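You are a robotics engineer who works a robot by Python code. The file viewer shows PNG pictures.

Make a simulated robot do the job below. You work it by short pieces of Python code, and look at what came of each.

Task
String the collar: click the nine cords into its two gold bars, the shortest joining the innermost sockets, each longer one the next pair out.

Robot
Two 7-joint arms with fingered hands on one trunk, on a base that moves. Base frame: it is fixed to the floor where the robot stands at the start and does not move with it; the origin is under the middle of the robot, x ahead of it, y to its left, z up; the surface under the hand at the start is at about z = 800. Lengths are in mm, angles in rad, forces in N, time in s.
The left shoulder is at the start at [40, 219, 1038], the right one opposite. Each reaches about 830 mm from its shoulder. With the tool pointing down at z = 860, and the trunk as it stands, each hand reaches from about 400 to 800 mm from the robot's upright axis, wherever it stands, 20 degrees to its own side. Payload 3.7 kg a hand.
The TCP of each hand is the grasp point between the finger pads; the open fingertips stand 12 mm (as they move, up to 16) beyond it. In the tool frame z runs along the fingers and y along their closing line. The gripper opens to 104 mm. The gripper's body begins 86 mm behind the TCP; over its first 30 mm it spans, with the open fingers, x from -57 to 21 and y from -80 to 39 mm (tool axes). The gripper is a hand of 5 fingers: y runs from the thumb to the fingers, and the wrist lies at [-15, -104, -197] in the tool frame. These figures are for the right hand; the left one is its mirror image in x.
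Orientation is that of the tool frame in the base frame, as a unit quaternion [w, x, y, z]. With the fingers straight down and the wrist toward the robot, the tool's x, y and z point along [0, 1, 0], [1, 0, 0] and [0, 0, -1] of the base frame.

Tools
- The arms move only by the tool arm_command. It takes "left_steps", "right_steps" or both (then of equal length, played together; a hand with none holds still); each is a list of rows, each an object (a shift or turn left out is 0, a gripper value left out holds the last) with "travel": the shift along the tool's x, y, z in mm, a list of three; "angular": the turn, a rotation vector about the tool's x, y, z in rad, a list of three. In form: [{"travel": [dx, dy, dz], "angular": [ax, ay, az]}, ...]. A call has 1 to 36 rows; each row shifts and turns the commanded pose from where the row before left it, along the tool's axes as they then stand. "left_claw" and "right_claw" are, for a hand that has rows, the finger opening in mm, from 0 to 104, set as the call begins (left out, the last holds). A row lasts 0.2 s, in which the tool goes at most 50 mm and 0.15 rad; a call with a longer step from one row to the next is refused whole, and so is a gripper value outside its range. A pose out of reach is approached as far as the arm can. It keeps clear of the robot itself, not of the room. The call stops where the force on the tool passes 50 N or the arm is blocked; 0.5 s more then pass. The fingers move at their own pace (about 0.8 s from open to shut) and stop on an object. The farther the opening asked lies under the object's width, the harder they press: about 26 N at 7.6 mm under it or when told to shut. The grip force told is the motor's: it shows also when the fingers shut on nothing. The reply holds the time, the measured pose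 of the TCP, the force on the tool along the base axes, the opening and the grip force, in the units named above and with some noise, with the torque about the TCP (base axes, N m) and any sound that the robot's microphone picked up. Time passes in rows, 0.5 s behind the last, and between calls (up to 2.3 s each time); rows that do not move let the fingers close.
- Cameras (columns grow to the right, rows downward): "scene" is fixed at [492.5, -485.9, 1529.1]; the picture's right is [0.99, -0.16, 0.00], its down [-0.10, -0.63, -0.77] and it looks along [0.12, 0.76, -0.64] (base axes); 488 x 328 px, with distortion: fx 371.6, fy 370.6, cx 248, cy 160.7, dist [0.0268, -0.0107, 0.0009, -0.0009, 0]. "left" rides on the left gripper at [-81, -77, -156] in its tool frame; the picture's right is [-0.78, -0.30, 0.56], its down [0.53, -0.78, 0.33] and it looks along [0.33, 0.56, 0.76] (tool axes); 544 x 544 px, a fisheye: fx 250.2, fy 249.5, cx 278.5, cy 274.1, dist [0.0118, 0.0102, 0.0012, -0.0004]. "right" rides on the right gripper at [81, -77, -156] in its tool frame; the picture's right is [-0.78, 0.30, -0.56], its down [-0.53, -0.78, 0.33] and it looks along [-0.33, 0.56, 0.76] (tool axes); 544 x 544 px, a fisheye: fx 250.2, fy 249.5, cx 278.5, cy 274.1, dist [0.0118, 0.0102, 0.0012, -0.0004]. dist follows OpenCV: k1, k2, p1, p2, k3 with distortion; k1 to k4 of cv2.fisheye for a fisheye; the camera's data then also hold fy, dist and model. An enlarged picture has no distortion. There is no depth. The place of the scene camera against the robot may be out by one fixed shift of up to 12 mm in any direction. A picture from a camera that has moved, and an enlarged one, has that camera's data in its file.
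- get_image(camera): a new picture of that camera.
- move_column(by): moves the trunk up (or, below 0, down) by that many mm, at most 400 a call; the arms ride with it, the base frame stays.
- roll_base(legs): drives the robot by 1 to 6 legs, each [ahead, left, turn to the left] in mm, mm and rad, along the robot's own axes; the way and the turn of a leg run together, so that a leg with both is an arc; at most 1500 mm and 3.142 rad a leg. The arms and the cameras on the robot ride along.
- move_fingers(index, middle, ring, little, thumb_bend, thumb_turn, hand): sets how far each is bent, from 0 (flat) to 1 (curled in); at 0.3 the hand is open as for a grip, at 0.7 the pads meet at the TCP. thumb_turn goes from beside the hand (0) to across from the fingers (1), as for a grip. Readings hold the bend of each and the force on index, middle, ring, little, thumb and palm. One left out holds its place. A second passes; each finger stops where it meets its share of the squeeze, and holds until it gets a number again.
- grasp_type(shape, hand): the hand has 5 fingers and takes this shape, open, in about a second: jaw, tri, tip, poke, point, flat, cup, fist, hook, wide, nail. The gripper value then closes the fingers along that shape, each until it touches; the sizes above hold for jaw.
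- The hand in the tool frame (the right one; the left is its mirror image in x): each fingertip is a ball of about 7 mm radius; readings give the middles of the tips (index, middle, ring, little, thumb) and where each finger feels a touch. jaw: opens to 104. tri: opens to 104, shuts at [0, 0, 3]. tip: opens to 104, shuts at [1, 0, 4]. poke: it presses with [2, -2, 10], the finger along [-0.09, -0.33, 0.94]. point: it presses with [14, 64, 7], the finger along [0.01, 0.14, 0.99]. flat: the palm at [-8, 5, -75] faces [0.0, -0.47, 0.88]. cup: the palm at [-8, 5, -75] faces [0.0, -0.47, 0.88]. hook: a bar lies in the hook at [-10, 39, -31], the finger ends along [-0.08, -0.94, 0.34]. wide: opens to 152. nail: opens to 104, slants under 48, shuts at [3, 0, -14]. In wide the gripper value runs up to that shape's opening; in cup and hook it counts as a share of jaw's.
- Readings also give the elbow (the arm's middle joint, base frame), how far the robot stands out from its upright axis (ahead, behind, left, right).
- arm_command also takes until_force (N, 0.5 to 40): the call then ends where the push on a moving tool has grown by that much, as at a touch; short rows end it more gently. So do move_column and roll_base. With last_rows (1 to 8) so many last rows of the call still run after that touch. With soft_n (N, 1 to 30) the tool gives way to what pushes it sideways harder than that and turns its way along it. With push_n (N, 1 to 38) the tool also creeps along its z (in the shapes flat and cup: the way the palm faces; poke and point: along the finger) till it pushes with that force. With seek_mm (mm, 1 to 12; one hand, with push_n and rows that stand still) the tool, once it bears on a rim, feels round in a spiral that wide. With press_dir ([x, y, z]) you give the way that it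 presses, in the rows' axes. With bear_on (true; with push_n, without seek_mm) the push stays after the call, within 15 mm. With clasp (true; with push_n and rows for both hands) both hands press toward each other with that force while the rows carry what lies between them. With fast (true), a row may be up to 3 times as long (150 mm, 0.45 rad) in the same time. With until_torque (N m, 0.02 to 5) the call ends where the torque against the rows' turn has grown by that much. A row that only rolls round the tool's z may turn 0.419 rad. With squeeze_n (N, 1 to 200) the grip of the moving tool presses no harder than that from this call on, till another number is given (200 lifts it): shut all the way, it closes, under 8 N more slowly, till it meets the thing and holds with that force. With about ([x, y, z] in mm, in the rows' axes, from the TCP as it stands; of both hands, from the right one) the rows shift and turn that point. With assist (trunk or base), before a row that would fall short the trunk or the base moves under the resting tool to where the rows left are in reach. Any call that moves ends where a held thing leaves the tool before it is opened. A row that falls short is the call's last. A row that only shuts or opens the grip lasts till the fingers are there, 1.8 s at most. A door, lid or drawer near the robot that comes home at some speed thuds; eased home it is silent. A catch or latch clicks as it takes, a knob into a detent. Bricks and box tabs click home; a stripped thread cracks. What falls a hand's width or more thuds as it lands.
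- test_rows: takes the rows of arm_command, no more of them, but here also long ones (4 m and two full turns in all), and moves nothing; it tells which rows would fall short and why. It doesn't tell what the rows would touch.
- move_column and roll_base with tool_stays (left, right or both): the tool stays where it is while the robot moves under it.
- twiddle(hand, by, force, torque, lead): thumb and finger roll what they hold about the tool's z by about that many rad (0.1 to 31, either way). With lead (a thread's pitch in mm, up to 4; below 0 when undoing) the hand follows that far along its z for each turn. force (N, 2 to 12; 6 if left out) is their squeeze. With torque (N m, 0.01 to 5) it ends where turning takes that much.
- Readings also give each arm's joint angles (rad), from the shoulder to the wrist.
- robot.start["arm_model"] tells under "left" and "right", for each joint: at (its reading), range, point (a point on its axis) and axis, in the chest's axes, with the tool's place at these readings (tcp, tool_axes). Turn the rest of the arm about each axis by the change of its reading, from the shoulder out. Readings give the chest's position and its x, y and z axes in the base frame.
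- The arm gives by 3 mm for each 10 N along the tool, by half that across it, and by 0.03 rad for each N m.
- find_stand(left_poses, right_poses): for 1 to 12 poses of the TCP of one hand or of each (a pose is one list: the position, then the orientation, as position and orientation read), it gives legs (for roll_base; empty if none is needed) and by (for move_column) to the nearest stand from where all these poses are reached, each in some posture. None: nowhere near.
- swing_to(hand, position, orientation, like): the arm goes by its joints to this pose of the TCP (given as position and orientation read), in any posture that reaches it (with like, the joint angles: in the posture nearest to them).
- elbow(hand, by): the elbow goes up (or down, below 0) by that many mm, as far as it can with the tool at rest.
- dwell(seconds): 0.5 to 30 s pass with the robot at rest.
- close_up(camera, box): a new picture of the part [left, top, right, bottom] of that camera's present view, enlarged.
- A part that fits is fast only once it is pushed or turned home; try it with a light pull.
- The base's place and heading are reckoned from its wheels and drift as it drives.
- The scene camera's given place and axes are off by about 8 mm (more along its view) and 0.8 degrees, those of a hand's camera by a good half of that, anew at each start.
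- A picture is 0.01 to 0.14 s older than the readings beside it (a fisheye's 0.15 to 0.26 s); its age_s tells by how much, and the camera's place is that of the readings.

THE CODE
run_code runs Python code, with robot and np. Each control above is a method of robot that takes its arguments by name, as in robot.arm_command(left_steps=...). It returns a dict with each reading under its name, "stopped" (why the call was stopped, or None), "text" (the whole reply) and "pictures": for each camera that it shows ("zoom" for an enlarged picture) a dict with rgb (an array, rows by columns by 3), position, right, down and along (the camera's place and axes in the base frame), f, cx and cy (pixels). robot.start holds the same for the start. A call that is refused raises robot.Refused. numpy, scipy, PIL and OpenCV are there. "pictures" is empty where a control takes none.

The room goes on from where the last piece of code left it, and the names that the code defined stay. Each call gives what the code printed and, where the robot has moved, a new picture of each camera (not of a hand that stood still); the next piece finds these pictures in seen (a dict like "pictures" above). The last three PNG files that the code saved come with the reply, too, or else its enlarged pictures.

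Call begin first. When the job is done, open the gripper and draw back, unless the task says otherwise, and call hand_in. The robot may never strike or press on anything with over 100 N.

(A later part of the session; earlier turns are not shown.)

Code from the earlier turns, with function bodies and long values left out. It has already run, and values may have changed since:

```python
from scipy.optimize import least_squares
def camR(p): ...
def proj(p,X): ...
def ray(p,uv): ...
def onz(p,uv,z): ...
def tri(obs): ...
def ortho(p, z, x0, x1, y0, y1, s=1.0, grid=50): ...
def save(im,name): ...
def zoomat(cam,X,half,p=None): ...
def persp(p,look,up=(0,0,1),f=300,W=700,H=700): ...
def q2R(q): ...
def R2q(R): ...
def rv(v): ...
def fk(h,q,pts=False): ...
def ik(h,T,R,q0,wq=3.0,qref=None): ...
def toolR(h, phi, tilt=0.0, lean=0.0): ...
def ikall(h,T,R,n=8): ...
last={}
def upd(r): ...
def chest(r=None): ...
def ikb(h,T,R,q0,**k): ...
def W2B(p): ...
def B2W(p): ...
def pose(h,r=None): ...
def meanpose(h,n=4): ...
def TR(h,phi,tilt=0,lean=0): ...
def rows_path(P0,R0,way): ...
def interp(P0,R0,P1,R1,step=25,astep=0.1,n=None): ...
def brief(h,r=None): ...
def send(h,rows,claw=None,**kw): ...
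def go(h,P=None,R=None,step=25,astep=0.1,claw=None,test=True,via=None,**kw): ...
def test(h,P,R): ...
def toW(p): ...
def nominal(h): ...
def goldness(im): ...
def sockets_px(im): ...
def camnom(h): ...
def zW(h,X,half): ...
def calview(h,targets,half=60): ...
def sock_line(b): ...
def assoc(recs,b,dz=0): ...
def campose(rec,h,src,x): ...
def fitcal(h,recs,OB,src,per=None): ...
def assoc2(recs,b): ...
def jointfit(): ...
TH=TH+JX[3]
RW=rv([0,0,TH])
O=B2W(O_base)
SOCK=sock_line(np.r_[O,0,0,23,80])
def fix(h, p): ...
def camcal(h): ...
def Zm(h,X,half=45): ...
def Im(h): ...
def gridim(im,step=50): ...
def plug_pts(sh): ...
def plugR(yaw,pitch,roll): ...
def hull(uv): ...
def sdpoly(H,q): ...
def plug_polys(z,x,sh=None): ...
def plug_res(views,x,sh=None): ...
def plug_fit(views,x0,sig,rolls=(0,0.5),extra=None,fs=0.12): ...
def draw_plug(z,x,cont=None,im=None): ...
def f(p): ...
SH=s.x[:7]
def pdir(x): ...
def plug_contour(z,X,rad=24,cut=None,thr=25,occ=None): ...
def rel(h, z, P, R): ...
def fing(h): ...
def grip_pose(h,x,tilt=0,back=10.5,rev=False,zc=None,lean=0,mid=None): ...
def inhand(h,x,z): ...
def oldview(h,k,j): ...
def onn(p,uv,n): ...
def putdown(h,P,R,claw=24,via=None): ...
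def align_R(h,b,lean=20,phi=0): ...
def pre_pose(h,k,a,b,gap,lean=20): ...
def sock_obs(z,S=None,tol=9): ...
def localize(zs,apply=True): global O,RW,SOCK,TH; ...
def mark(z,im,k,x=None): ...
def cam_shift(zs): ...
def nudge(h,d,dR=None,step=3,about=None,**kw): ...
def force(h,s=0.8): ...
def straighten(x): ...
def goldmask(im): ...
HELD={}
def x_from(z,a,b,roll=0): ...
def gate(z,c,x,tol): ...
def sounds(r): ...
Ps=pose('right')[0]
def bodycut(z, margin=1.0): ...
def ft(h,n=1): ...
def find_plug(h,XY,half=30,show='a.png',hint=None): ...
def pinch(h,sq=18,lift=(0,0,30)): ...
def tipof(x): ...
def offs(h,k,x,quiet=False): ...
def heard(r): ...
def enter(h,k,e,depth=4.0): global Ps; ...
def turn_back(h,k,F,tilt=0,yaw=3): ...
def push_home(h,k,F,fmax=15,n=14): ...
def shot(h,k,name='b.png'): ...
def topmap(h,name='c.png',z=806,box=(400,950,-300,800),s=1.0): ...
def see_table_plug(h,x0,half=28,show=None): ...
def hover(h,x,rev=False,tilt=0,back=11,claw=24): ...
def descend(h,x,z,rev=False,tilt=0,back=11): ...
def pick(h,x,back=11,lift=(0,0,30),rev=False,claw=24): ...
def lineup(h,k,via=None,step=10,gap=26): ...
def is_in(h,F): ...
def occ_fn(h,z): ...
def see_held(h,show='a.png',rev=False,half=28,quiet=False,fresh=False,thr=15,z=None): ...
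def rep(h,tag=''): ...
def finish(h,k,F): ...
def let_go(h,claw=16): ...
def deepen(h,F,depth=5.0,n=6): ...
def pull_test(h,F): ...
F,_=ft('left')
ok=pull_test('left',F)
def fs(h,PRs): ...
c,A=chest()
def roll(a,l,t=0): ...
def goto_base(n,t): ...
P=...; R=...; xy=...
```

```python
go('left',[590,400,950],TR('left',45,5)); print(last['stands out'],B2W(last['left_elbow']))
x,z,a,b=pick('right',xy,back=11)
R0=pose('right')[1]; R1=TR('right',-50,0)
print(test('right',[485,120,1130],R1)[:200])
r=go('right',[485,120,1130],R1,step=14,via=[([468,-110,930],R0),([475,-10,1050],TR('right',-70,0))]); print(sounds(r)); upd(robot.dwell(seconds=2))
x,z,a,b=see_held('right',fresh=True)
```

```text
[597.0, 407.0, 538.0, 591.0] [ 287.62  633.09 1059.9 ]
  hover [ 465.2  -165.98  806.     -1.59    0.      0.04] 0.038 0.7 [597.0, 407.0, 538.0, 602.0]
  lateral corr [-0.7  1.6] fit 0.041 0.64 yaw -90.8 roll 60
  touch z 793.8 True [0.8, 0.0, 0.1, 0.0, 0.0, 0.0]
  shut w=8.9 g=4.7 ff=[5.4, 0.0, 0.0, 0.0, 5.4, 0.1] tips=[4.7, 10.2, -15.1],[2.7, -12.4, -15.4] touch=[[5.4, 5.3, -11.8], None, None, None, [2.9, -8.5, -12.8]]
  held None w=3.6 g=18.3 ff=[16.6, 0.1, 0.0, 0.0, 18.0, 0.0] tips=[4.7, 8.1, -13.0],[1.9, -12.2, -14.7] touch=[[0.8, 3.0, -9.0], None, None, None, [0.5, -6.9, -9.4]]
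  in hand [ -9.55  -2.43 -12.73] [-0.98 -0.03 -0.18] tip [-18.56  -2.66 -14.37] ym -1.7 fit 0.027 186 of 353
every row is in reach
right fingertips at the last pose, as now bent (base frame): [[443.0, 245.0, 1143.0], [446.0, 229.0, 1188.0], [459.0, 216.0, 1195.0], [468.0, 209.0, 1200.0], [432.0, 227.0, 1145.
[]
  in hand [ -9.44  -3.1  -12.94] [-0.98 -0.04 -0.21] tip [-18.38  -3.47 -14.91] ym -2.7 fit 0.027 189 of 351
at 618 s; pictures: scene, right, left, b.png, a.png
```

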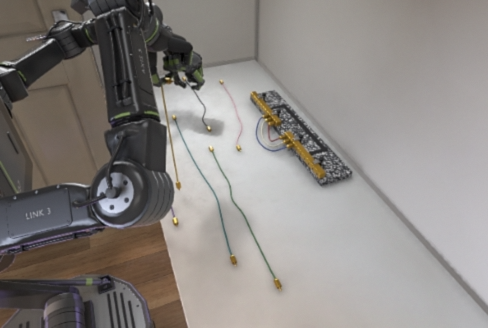

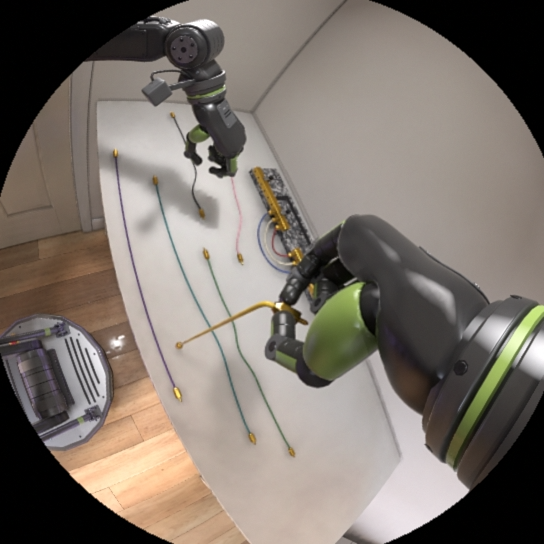

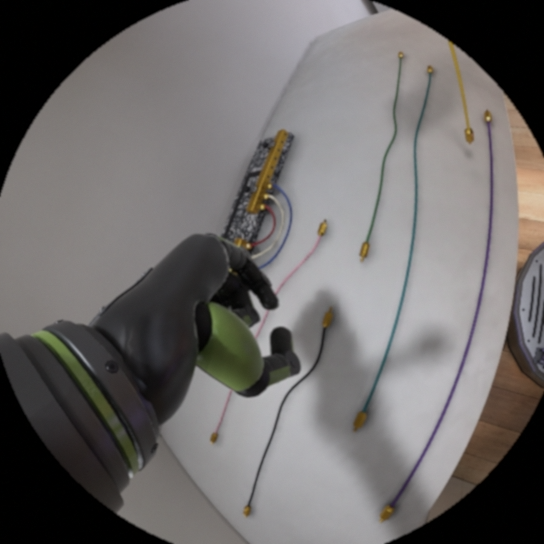

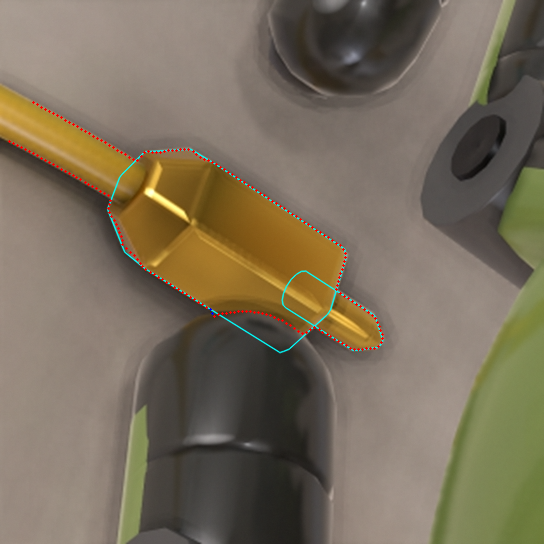

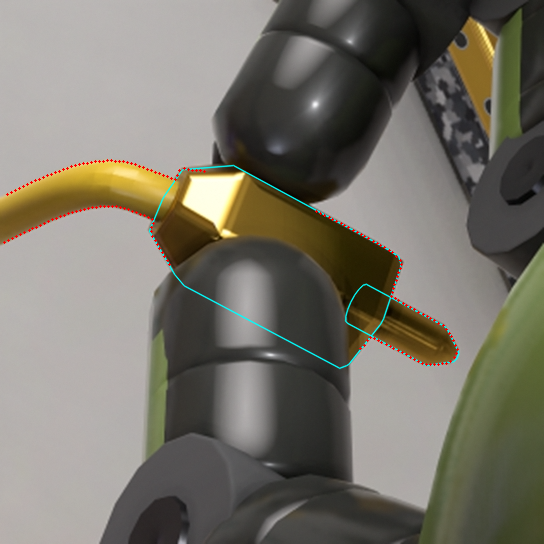

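```python
go('left',[560,420,950],TR('left',30,10)); print(last['stands out'],B2W(last['left_elbow']))
goto_base(252,209); upd(robot.dwell(seconds=3))
LZ=[Zm('left',SOCK[2],45),Zm('left',SOCK[15],55),Zm('right',SOCK[2],35),Zm('right',SOCK[15],35)]
go('left',[720,480,930],TR('left',10,15)); upd(robot.dwell(seconds=0.5)); print(last['stands out'])
LZ+=[Zm('left',SOCK[2],40),Zm('left',SOCK[15],55)]
for z in LZ: print([(i,)+tuple((onz(z,uv,O[2])-SOCK[i])[:2].round(1).tolist()) for i,uv in sock_obs(z)][::2])
localize(LZ)
p=topmap('left','a.png',box=(560,900,0,600),s=1.5)
```

```text
[563.0, 407.0, 559.0, 419.0] [ 262.13  657.98 1048.6 ]
  base [253.8 206.2] -0.004 [562.0, 407.0, 559.0, 419.0] []
[512.0, 407.0, 582.0, 419.0]
[(np.int64(0), 0.0, 6.9), (np.int64(2), -0.3, 6.8), (np.int64(4), -0.5, 6.6)]
[(np.int64(12), -2.0, 5.5), (np.int64(14), -2.3, 5.3), (np.int64(16), -2.6, 5.1)]
[(np.int64(5), -0.1, 4.8), (np.int64(3), 0.2, 4.8), (np.int64(0), 0.6, 5.0)]
[(np.int64(17), -2.1, 4.2), (np.int64(15), -1.8, 4.3), (np.int64(13), -1.5, 4.3)]
[(np.int64(0), 0.3, 6.9), (np.int64(2), 0.1, 6.8), (np.int64(4), -0.1, 6.6)]
[(np.int64(14), -1.4, 5.5)]
  localize 30 [-0.29  5.   -0.87] 6.3 mrad rms 0.55
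  O [831.87 261.61 831.78] 14.514380837616157
at 627 s; pictures: scene, right, left, a.png
```

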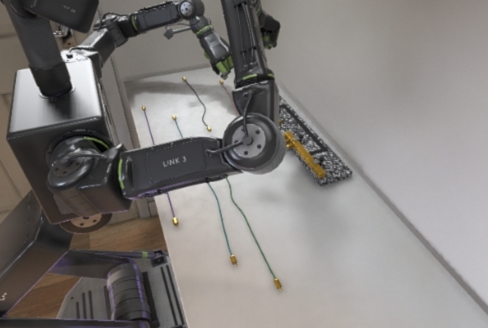

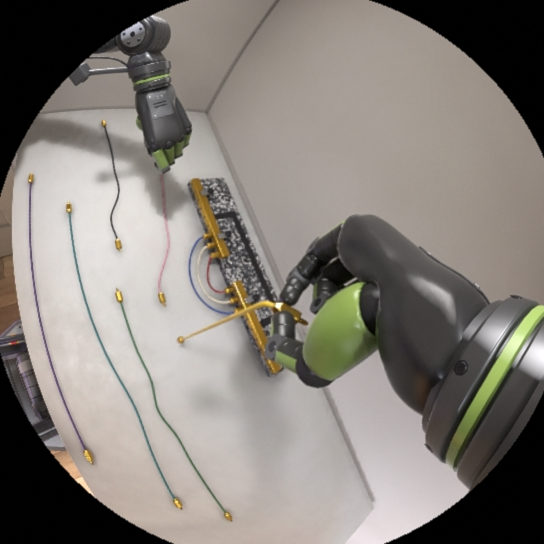

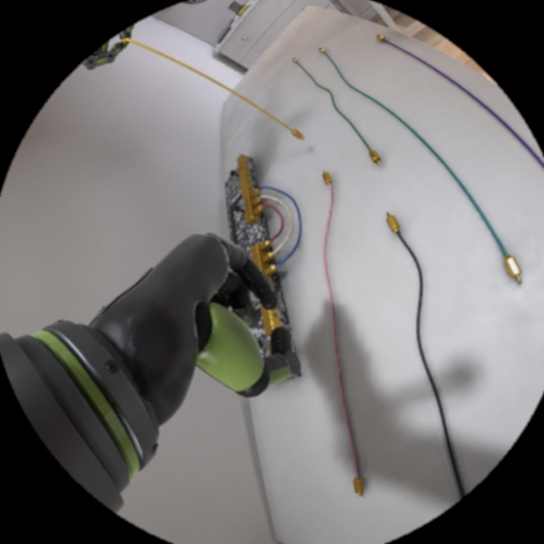

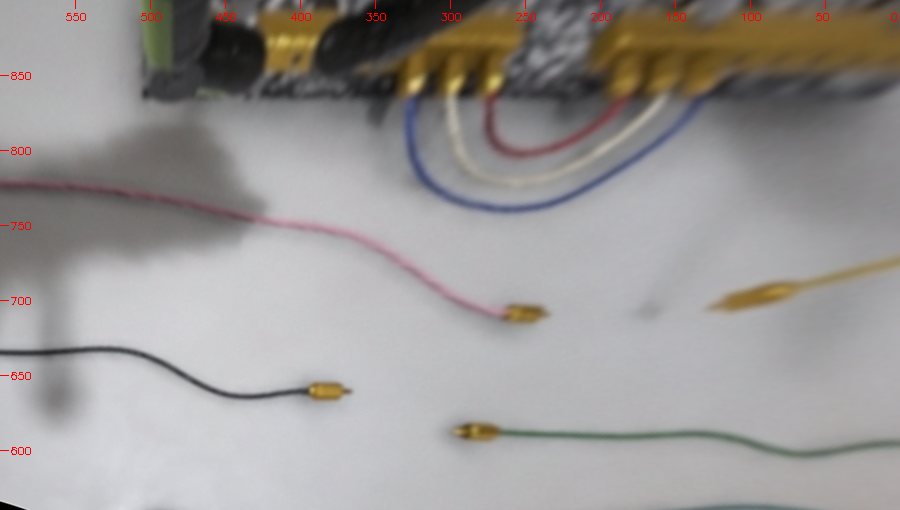

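```python
O[2]=832.3; SOCK=sock_line(np.r_[O,0,0,23,80]); BIAS={'left':np.array([0,-0.1,-0.9]),'right':np.array([0,0.3,0])}
PRW=1.0
def see_held(h,show='a.png',rev=False,half=28,quiet=False,fresh=False,thr=15,z=None):
    P,R=pose(h); sg=(-1 if h=='right' else 1); tp=np.array(last[h+'_fingertips']); ym=(tp[0,1]+tp[4,1])/2+0.3
    s2=-1 if rev else 1
    g0=np.array([-2.5*sg,ym,-9.3]); b0=np.array([sg*s2,0,-0.17*s2]); b0/=np.linalg.norm(b0)
    if z is None: z=Zm(h,P+R@(g0+3*b0),half)
    oc=occ_fn(h,z); q,fr,sc=plug_contour(z,P+R@g0,thr=thr); k=~oc(q); c=(q[k],fr[k],sc)
    def extra(x):
        a=z['R'].T@(x[:3]-z['P']); b=z['R'].T@pdir(x); g=a+b*(-2.5*sg-a[0])/b[0]
        return np.array([(g[1]-ym)/0.6,(g[2]+9.3)/0.8])*PRW
    starts=[(g0+u*b0,b0) for u in(9.5,12)] if fresh or h not in HELD else [HELD[h]]
    best=None
    for a,b in starts:
        x=x_from(z,a,b); x0=x.copy()
        for tol,rolls in((2.2,(0,0.35,0.7)),(0.8,(0,))):
            gg=gate(z,c,x,tol)
            def f(x): 
                r=plug_res([(z,gg)],x); return np.r_[np.sign(r)*0.12*np.sqrt(np.log1p((r/0.12)**2)) if tol<1 else np.sign(r)*0.4*np.sqrt(np.log1p((r/0.4)**2)),0.12*extra(x),(x-x0)[:5]/[3,3,3,.15,.15]*0.1]
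            ss=[least_squares(f,x+np.r_[0,0,0,0,0,r0],x_scale=[1,1,1,.1,.1,.2],max_nfev=40) for r0 in rolls]
            x=min(ss,key=lambda s:s.cost).x
        n=gate(z,c,x,0.2)[1].sum(); e=np.median(np.abs(plug_res([(z,gate(z,c,x,0.8))],x)))
        if best is None or n>best[0]: best=(n,x,e)
    n,x,e=best; a,b=inhand(h,x,z); HELD[h]=(a,b); z['cont']=c
    if not quiet: print('  in hand',a,b.round(3),'tip',a+b*SH[6],'ym',round(ym,1),'fit',round(e,3),n,'of',c[1].sum())
    if show: save(draw_plug(z,x,c),show)
    return x,z,a,b
for PRW in(1,3,8): x,z,a,b=see_held('right',fresh=True,show=None)
PRW=5; x,z,a,b=see_held('right',fresh=True,show=None)
def enter(h,k,e,depth=4.0,bias=True):
    global Ps
    d=-np.array([0,e[1],e[2]])+(BIAS[h] if bias else 0)
    if np.abs(d).max()>0.2: nudge(h,d)
    Ps=pose(h)[0]-[e[0],0,0]
    r=nudge(h,[depth-e[0],0,0],step=1.0,until_force=4); F=rep(h,'  enter '+('STOP' if r['stopped'] else ''))
    return F,r
P0,R1=pose('right'); print(P0)
go('right',P0+[5,-10,-20],R1,step=6); upd(robot.dwell(seconds=2)); Pa=pose('right')[0]
via=[(Pa+[0,-8,-20],R1),(Pa+[8,-70,-80],TR('right',-40,0,0)),([730,70,935],TR('right',-20,-3,6)),([770,135,860],TR('right',-3,-8,12))]
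x,e=lineup('right',5,via=via,step=10)
F,r=enter('right',5,e); F=deepen('right',F); shot('right',5); print(is_in('right',F))
```

```text
in hand [ -9.4   -3.27 -13.  ] [-0.97 -0.05 -0.22] tip [-18.34  -3.69 -14.99] ym -2.8 fit 0.019 196 of 521
  in hand [ -9.59  -3.11 -12.71] [-0.97 -0.05 -0.22] tip [-18.52  -3.53 -14.73] ym -2.8 fit 0.023 192 of 520
  in hand [ -9.74  -3.01 -12.49] [-0.97 -0.04 -0.23] tip [-18.66  -3.42 -14.56] ym -2.8 fit 0.027 188 of 520
  in hand [ -9.7   -3.03 -12.55] [-0.97 -0.04 -0.22] tip [-18.62  -3.45 -14.61] ym -2.8 fit 0.022 188 of 519
[ 690.04  154.49 1130.7 ]
  in hand [ -9.88  -3.   -12.55] [-0.98 -0.04 -0.21] tip [-18.83  -3.35 -14.5 ] ym -2.8 fit 0.045 195 of 415
  tip-socket [-27.29   0.24  -1.18] angles [ 0.6 -0.4] cam shift [-1.    1.04 -0.26] 3 0.04
  tip-socket [-6.1   0.38 -0.72] angles [ 0.1 -0.2] cam shift [-0.43  0.14 -0.24] 2 0.03
  enter  d=3.0 F=[-3.   0.7 -0. ] Tz=0.00 i/t=18.0/17.2
  deepen[] d=4.3 F=[-4.3  0.  -0.7] Tz=-0.04 i/t=17.9/17.9
True
at 648 s; pictures: scene, right, a.png, b.png
```

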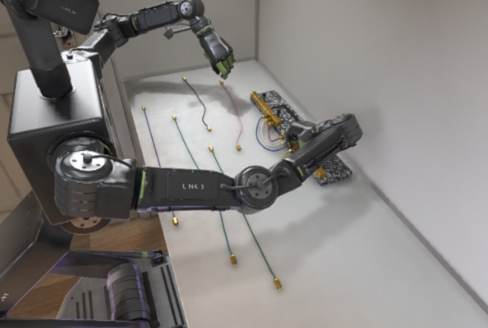

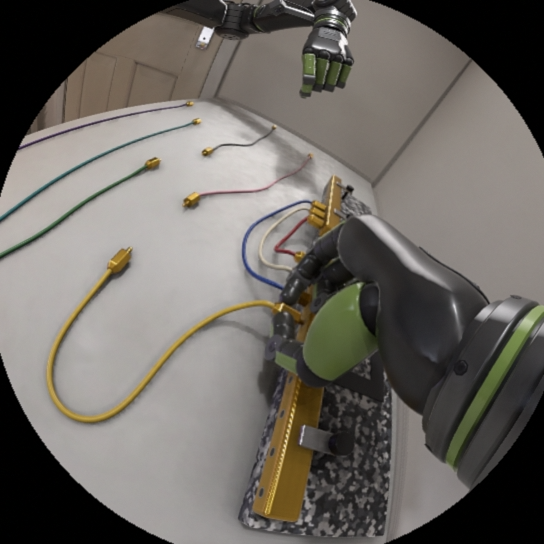

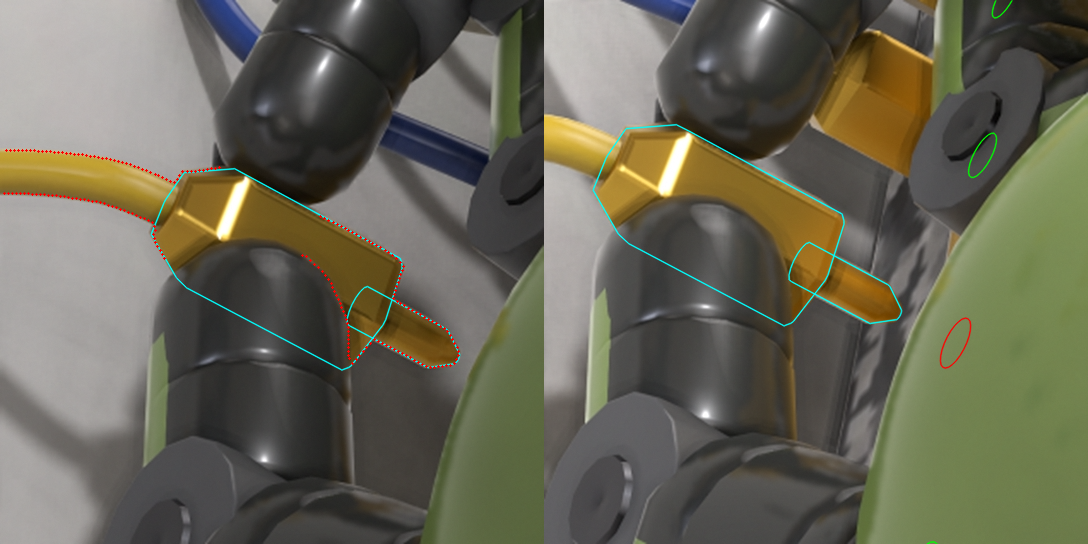

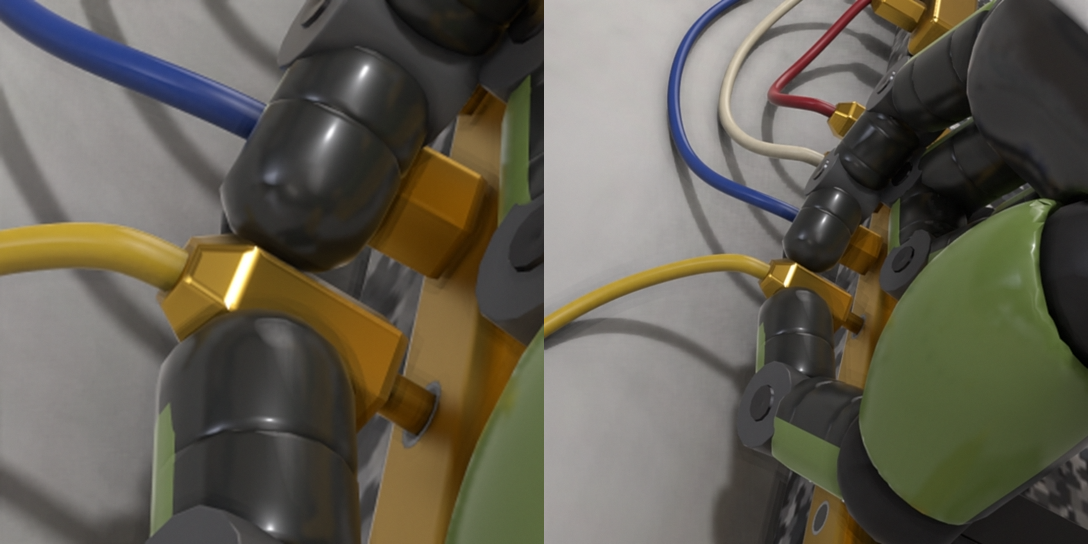

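```python
p=Im('right'); X=onz(p,(120,261),806); print(X)
ok=finish('right',5,F); print(ok)
if ok:
    go('right',[740,-130,930],TR('right',-20,10))
    xb=find_plug('right',X,half=22,hint=85,show=None)
    x,z,a,b=pick('left',xb,back=10.5)
    x,e=lineup('left',12,via=[([725,180,915],TR('left',75,0,0)),([755,320,900],TR('left',35,-3,-7)),([775,368,850],TR('left',5,-8,-12))],step=10)
    F,r=enter('left',12,e); F=deepen('left',F); shot('left',12); print(is_in('left',F))
```

```text
[688.54 140.99 806.  ]
  turn[] d=3.4 F=[-3.3  0.6 -0.8] Tz=0.01 i/t=19.1/17.5
  turn[] d=6.1 F=[-2.3  0.5 -1.1] Tz=0.04 i/t=20.2/18.2
  turn[] d=6.3 F=[-4.9  1.1 -1.8] Tz=0.00 i/t=21.2/18.4
  turn[] d=7.6 F=[-3.7  3.  -2. ] Tz=0.06 i/t=22.7/17.9
  push[] d=9.2 F=[-6.   2.5 -1.3] Tz=0.02 i/t=21.2/17.4
  push[] d=9.6 F=[-6.6  1.1 -0.9] Tz=-0.00 i/t=18.9/17.9
  push[] d=9.1 F=[-8.  -0.2 -0.3] Tz=-0.01 i/t=21.0/18.8
  push[] d=10.7 F=[-8.2  1.  -0.9] Tz=-0.01 i/t=19.7/18.1
  push[] d=11.2 F=[-10.1  -0.4   0.2] Tz=-0.03 i/t=18.4/18.4
  push[] d=11.4 F=[-10.5  -0.9   0.1] Tz=-0.06 i/t=18.5/18.5
  push['heard: snap'] d=14.0 F=[-8.  -0.1  0.8] Tz=-0.02 i/t=23.5/20.4
  pull [ 3.9 -0.8 -0.3] [12.3  0.9 -0.7]
  open [] [2.0, 0.0, 0.1, 0.0, 0.1, 0.1]
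  away []
True
  plug [688.5 149.7] yaw 93.2 fit 0.276 122 of 235
  hover [686.73 148.04 806.     1.62   0.    -0.03] 0.034 0.7 [541.0, 408.0, 285.0, 572.0]
  lateral corr [-1.2 -0.9] fit 0.054 0.6 yaw 92.7 roll 0
  touch z 793.2 True [0.7, 0.0, 0.0, 0.0, 0.2, 0.1]
  shut w=7.4 g=5.1 ff=[6.5, 0.1, 0.0, 0.0, 4.5, 0.0] tips=[-4.5, 9.1, -13.7],[-1.7, -13.2, -14.4] touch=[[-4.2, 7.3, -10.7], None, None, None, [-2.8, -8.6, -12.1]]
  held None w=3.8 g=17.7 ff=[16.8, 0.0, 0.0, 0.1, 17.7, 0.0] tips=[-4.4, 7.1, -12.9],[-1.9, -11.9, -15.1] touch=[[-1.7, 2.9, -9.7], None, None, None, [-0.4, -7.2, -8.7]]
  in hand [  8.89  -1.93 -11.74] [ 0.98 -0.02 -0.19] tip [ 17.89  -2.09 -13.45] ym -2.1 fit 0.036 171 of 332
  in hand [  8.51  -2.48 -11.87] [ 0.98 -0.02 -0.21] tip [ 17.46  -2.67 -13.8 ] ym -2.4 fit 0.051 179 of 394
  tip-socket [-26.16   1.41  -0.29] angles [0.6 1.3] cam shift [-0.43 -0.49  0.66] 3 0.03
  tip-socket [-7.52 -0.33  1.05] angles [0.1 0.4] cam shift [ 0.23 -0.62  0.26] 2 0.01
  enter  d=3.7 F=[-2.  -0.2  0.6] Tz=-0.02 i/t=17.5/17.0
  deepen[] d=5.1 F=[-2.6  0.4  0.4] Tz=0.01 i/t=17.3/17.6
True
at 710 s; pictures: scene, right, left, c.png, a.png, b.png
```

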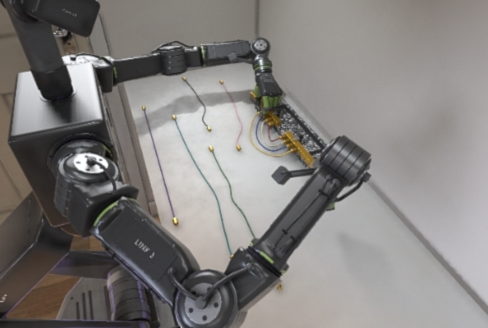

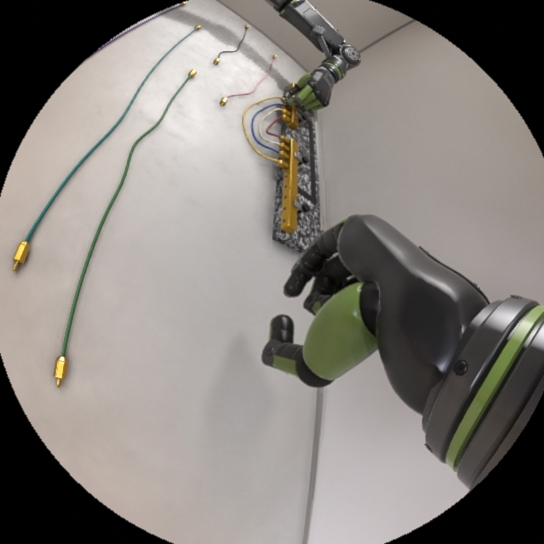

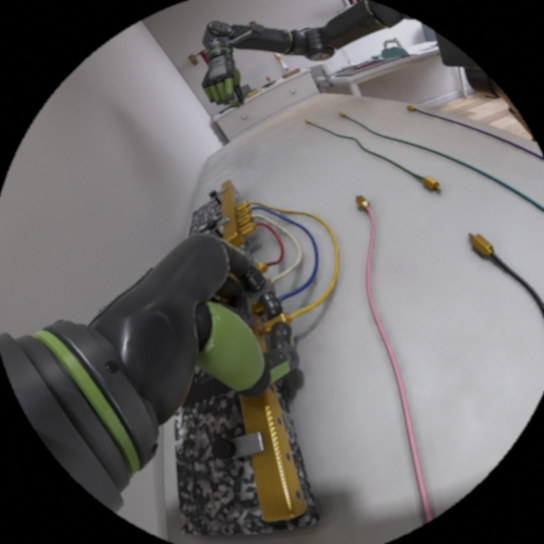

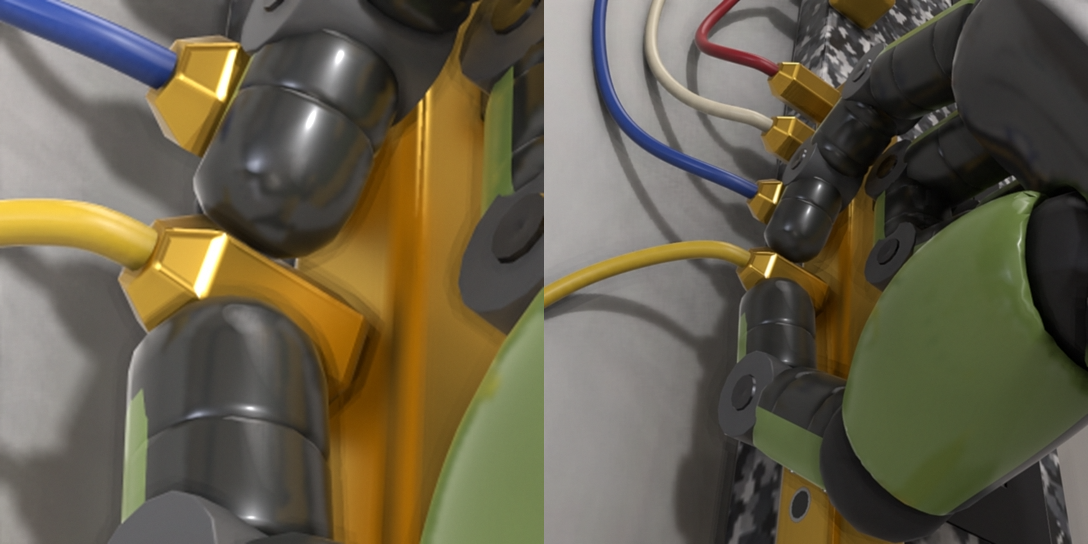

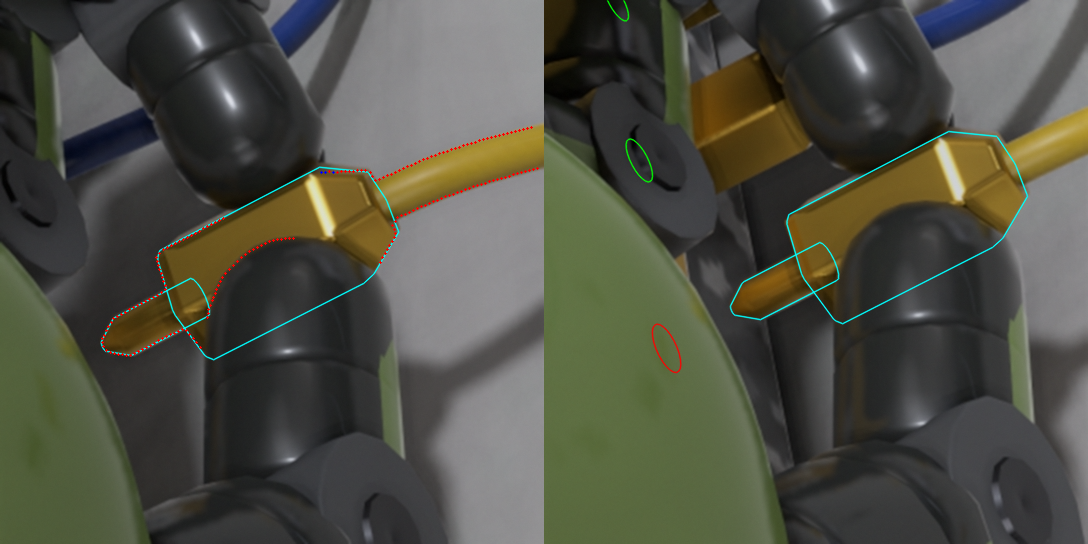

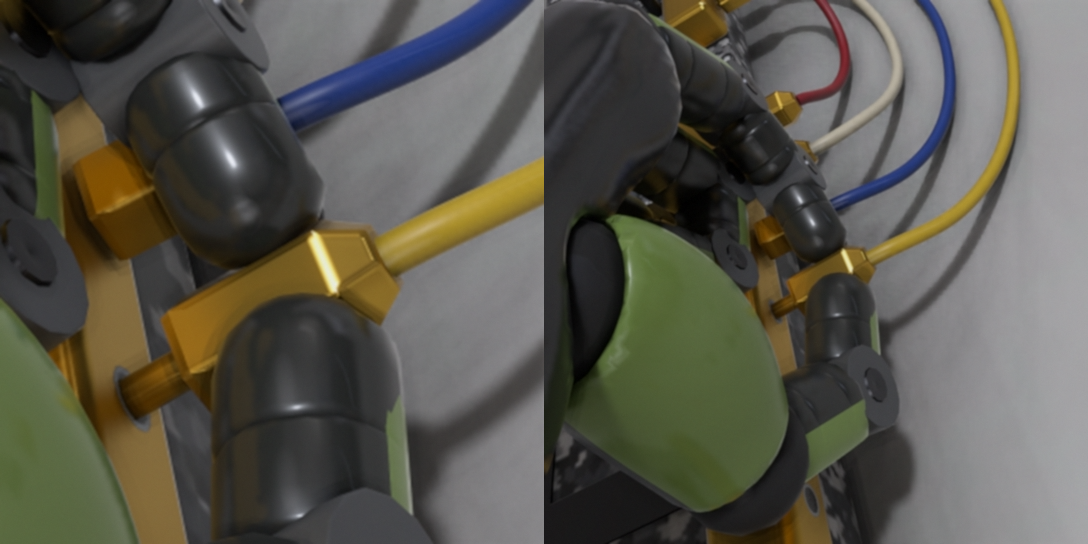

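```python
ok=finish('left',12,F); print(ok)
if ok:
    go('left',[790,560,930],TR('left',10,10)); print(last['stands out'])
    xb=find_plug('left',[641,380],half=25,hint=-90,show='a.png')
    P,R=grip_pose('right',xb); print(test('right',P,R)[:300])
    topmap('left','b.png',box=(400,900,0,820),s=1.2)
```

```text
turn[] d=4.6 F=[-1.6 -0.7 -0. ] Tz=-0.03 i/t=18.3/17.4
  turn[] d=6.0 F=[-2.7 -1.2 -0.9] Tz=-0.03 i/t=18.8/17.7
  turn[] d=6.5 F=[-2.  -1.8 -2.3] Tz=-0.04 i/t=20.5/17.7
  turn[] d=6.9 F=[-3.9 -1.3 -1.6] Tz=-0.01 i/t=20.4/18.3
  push[] d=8.3 F=[-6.  -1.5 -1.5] Tz=-0.03 i/t=21.3/18.3
  push[] d=7.8 F=[-8.5 -1.5 -1.2] Tz=-0.01 i/t=21.6/18.5
  push[] d=8.2 F=[-10.2  -1.    0.3] Tz=0.00 i/t=22.0/18.4
  push[] d=10.0 F=[-11.4  -0.    0.7] Tz=0.01 i/t=22.3/18.8
  push[] d=10.2 F=[-12.2   0.1   0.8] Tz=-0.01 i/t=22.1/18.7
  push[] d=11.3 F=[-13.6  -0.5   1. ] Tz=0.03 i/t=22.2/19.7
  push[] d=11.5 F=[-14.7   1.    0.7] Tz=0.07 i/t=21.5/21.0
  push[] d=11.6 F=[-15.5   0.1   0.4] Tz=0.07 i/t=21.4/20.9
False
at 728 s; pictures: scene, left, c.png
```

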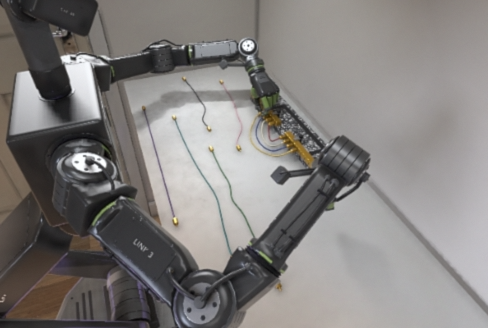

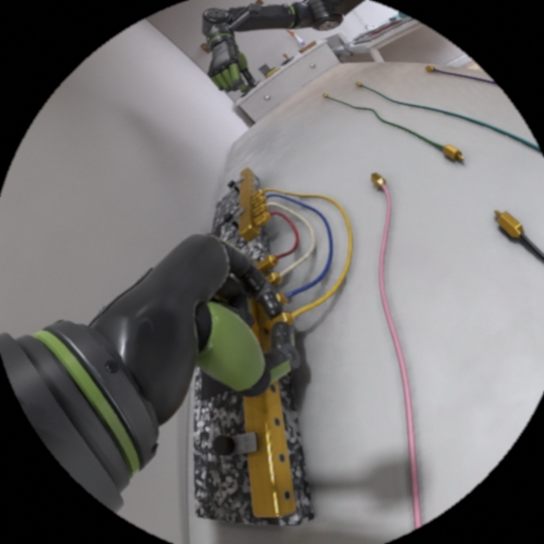

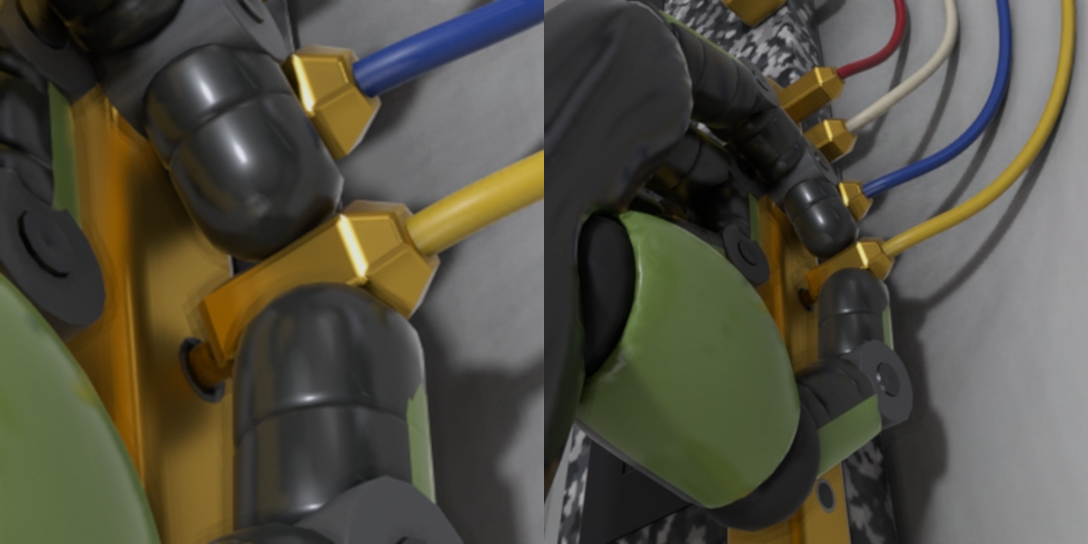

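```python
def rock(h,k,F,fmax=20):
    Gp=SOCK[k]-[13,0,0]; sg=1 if h=='left' else -1
    for w,d in[([0,0.05,0],[0,0,0]),([0,0,-0.04*sg],[0,0,0]),([0,0,0],[0,0.8*sg,0]),([0,0,0],[0,0,-0.8]),([0,-0.05,0.04*sg],[0,-0.8*sg,0.8])]:
        r=nudge(h,np.array(d)+[0.3,0,0],rv(w),about=Gp); s1=heard(r); F=rep(h,'  rock'+str(s1))
        if s1 or heard(last): return True,F
    return push_home(h,k,F,fmax=fmax,n=5)
F,_=ft('left'); ok,F=rock('left',12,F); print(ok); shot('left',12,'c.png')
```

```text
rock['heard: snap'] d=12.6 F=[-8.6  1.4  1.3] Tz=0.06 i/t=20.3/21.8
True
at 730 s; pictures: scene, c.png
```

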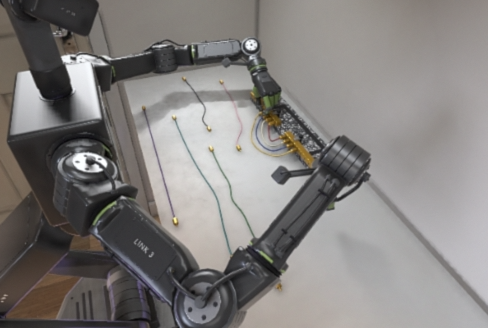

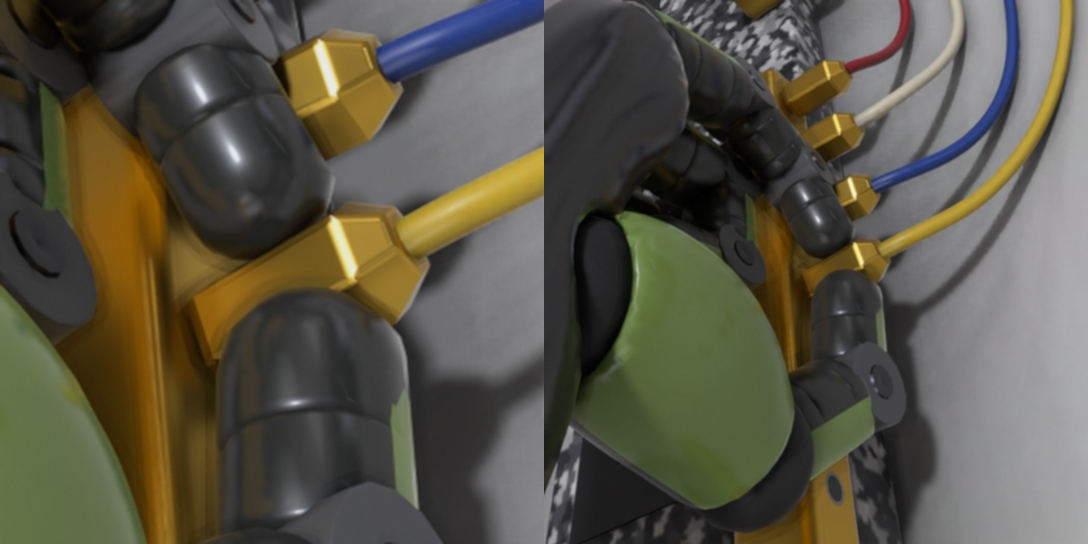

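```python
def finish(h,k,F):
    F=turn_back(h,k,F,tilt=-1); ok,F=push_home(h,k,F,fmax=11.5)
    if not ok: ok,F=rock(h,k,F,fmax=18)
    shot(h,k,'c.png')
    if ok and pull_test(h,F): return let_go(h)
    return False
if pull_test('left',F) and let_go('left'):
    go('left',[790,560,930],TR('left',10,10)); print(last['stands out'])
    xb=find_plug('left',[641,380],half=25,hint=-90,show='a.png')
    P,R=grip_pose('right',xb); print(test('right',P,R)[:300])
    topmap('left','b.png',box=(400,900,0,820),s=1.2)
```

```text
pull [2.2 2.1 1.2] [13.2 -0.6 -1.3]
  open [] [2.2, 0.0, 0.0, 0.0, 0.1, 0.1]
  away []
[583.0, 410.0, 553.0, 570.0]
  plug [639.4 375.5] yaw -90.6 fit 0.059 156 of 177
every row is in reach
right fingertips at the last pose, as now bent (base frame): [[538.0, 539.0, 807.0], [521.0, 523.0, 841.0], [523.0, 506.0, 849.0], [524.0, 494.0, 855.0], [507.0, 530.0, 809.0]]
at 744 s; pictures: scene, left, a.png, b.png
```

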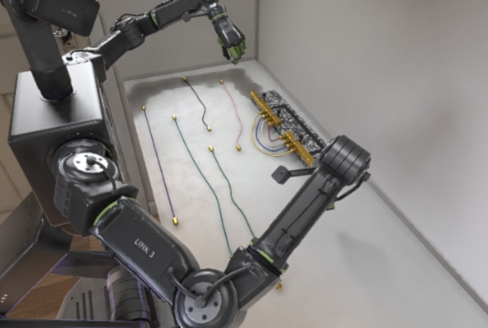

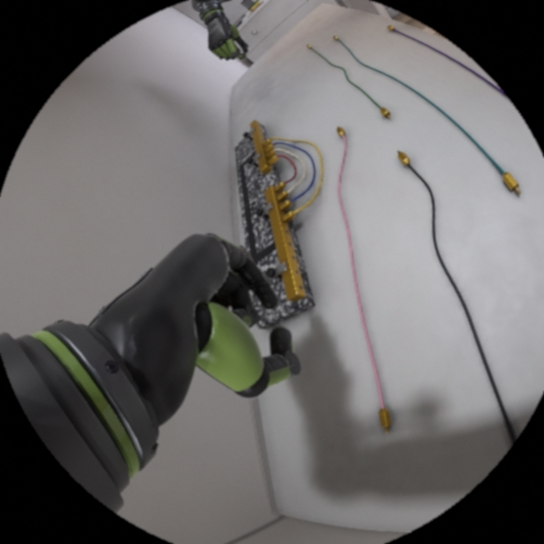

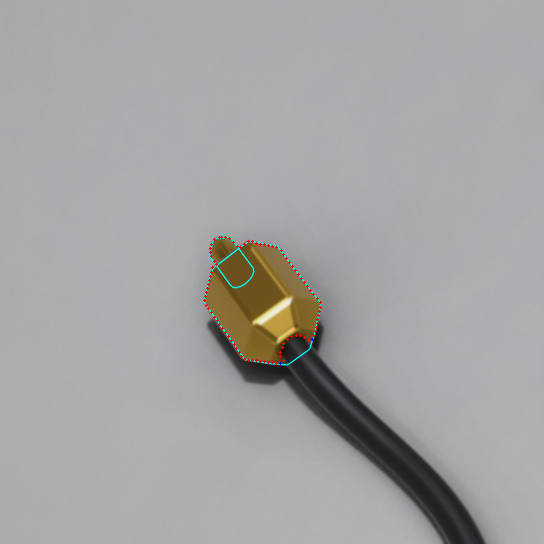

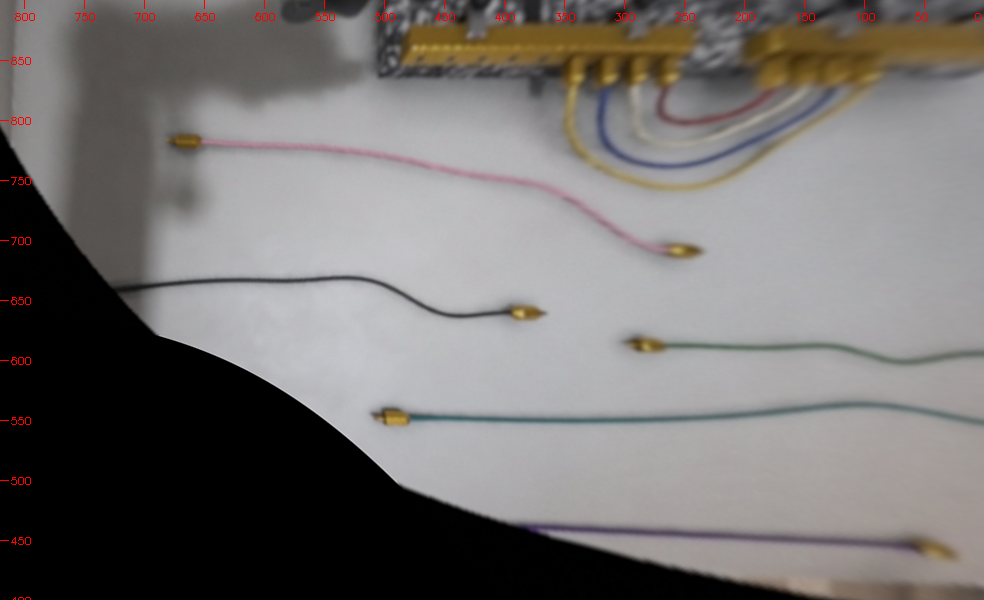

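```python
go('right',[660,200,900],TR('right',-70,0))
x,z,a,b=pick('right',xb,back=10.5)
R0=pose('right')[1]
via=[([652,300,835],R0),([655,40,835],R0),([700,50,850],TR('right',-50,0,0)),([770,112,850],TR('right',-5,-8,12))]
x,e=lineup('right',4,via=via,step=12)
F,r=enter('right',4,e); F=deepen('right',F); shot('right',4); print(is_in('right',F))
```

```text
hover [639.08 374.9  806.    -1.58  -0.     0.04] 0.038 0.95 [583.0, 409.0, 556.0, 283.0]
  lateral corr [1.2 1.3] fit 0.064 0.9 yaw -90.3 roll 59
  touch z 792.4 True [1.0, 0.1, 0.1, 0.0, 0.0, 0.0]
  shut w=8.1 g=4.9 ff=[5.9, 0.0, 0.0, 0.0, 5.6, 0.0] tips=[3.5, 9.7, -13.1],[2.9, -12.9, -16.4] touch=[[4.3, 6.2, -10.6], None, None, None, [3.4, -8.6, -13.4]]
  held None w=3.4 g=17.9 ff=[16.6, 0.1, 0.0, 0.0, 17.1, 0.0] tips=[4.0, 7.9, -13.0],[2.7, -13.0, -15.4] touch=[[1.0, 2.2, -8.3], None, None, None, [0.9, -6.7, -9.1]]
  in hand [ -8.23  -1.35 -10.79] [-0.99  0.04 -0.1 ] tip [-17.35  -1.03 -11.71] ym -2.2 fit 0.032 154 of 219
  in hand [ -7.79  -2.82 -11.8 ] [-0.98 -0.06 -0.19] tip [-16.78  -3.37 -13.53] ym -2.5 fit 0.039 184 of 211
  tip-socket [-28.75  -2.18   3.43] angles [-7.1  3.8] cam shift [-0.81  0.11 -0.72] 2 0.02
  tip-socket [-6.3   0.18 -1.36] angles [0.1 0. ] cam shift [-1.29  0.79 -0.18] 2 0.02
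  enter  d=2.2 F=[-2.8 -0.3 -1.8] Tz=-0.01 i/t=18.0/18.7
  deepen[] d=2.6 F=[-4.7 -0.2 -1.6] Tz=-0.09 i/t=18.2/19.7
  deepen[] d=4.6 F=[-7.7  0.3  0.1] Tz=-0.20 i/t=18.6/21.8
False
at 782 s; pictures: scene, right, a.png, b.png
```

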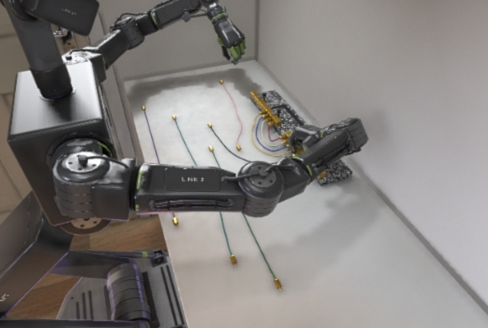

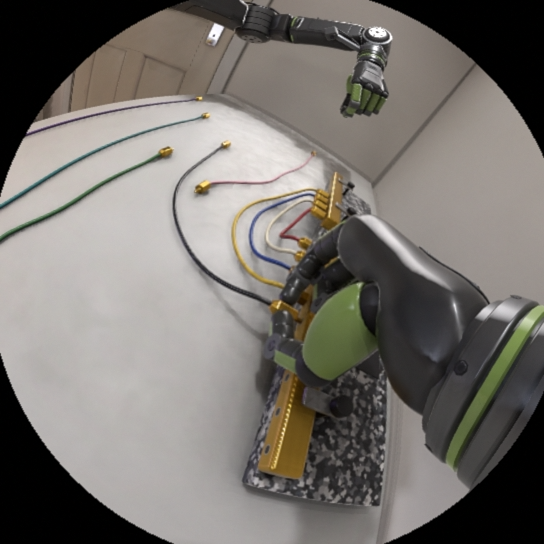

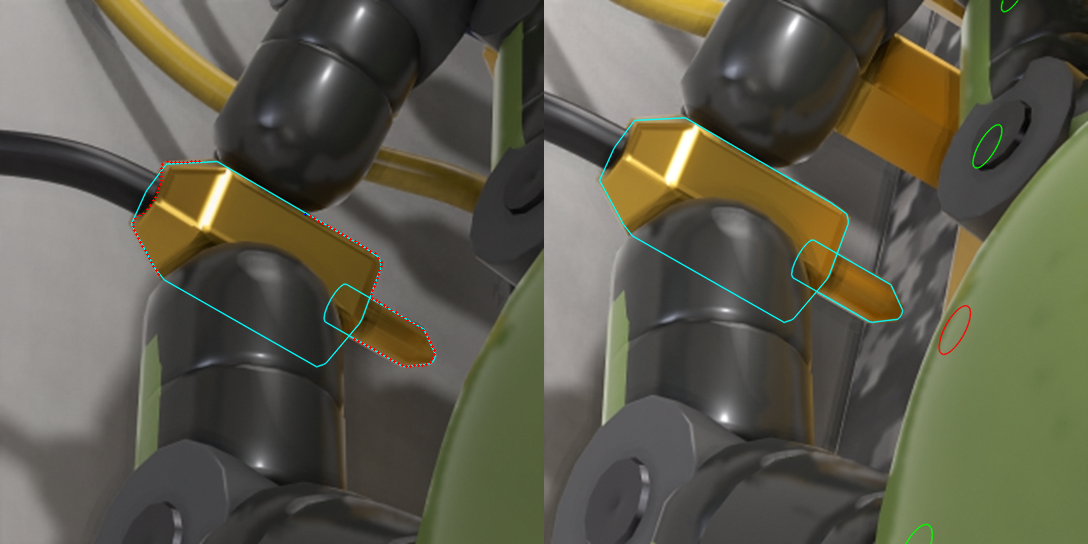

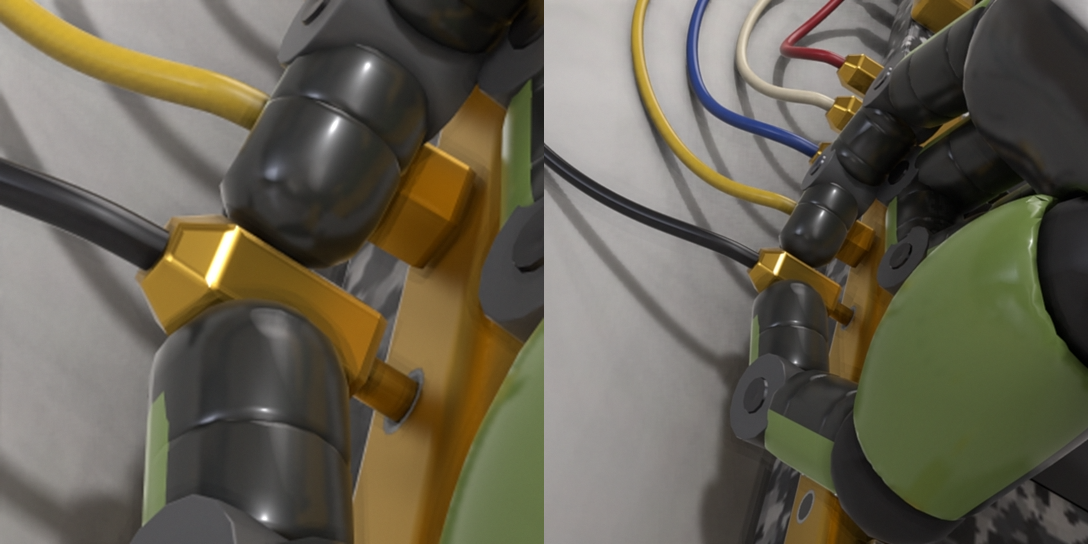

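```python
p=Im('right'); X=onz(p,(226,145),806); print(X)
F=np.array([F[0],F[1],F[2]]); nudge('right',[-0.8,0,0]); ok=finish('right',4,F); print(ok)
if ok:
    go('right',[740,-60,930],TR('right',-20,10))
    xb=find_plug('left',X,half=30,hint=90,show='a.png')
    P,R=grip_pose('left',xb); print(test('left',P,R)[:300])
```

```text
[649.25 403.48 806.  ]
  turn[] d=5.0 F=[-4.2  0.8 -2. ] Tz=-0.03 i/t=18.4/18.7
  turn[] d=5.5 F=[-2.5  0.1 -1.6] Tz=0.00 i/t=19.3/18.8
  turn[] d=5.9 F=[-5.   0.6 -2.3] Tz=-0.01 i/t=20.2/18.8
  turn[] d=6.1 F=[-5.   0.4 -1.8] Tz=0.01 i/t=22.3/19.3
  push[] d=6.3 F=[-6.8  0.6 -0.4] Tz=-0.01 i/t=23.5/19.2
  push[] d=7.0 F=[-7.7  1.1 -1.3] Tz=0.03 i/t=22.8/19.1
  push[] d=9.7 F=[-7.5  0.6  0.2] Tz=0.03 i/t=24.7/19.3
  push[] d=10.3 F=[-7.4  1.5 -1.5] Tz=0.04 i/t=23.6/18.9
  push['heard: snap'] d=10.7 F=[-7.7  1.2 -0.4] Tz=0.02 i/t=25.2/19.1
  pull [ 4.4  0.4 -2.2] [10.9  0.1 -3.4]
  open [] [0.0, 0.0, 0.1, 0.0, 0.1, 0.0]
  away []
True
  plug [647.9 410.4] yaw 90.0 fit 0.035 153 of 153
every row is in reach
left fingertips at the last pose, as now bent (base frame): [[543.0, 554.0, 807.0], [521.0, 561.0, 842.0], [514.0, 576.0, 849.0], [510.0, 587.0, 856.0], [512.0, 547.0, 809.0]]
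at 808 s; pictures: scene, right, c.png, a.png
```

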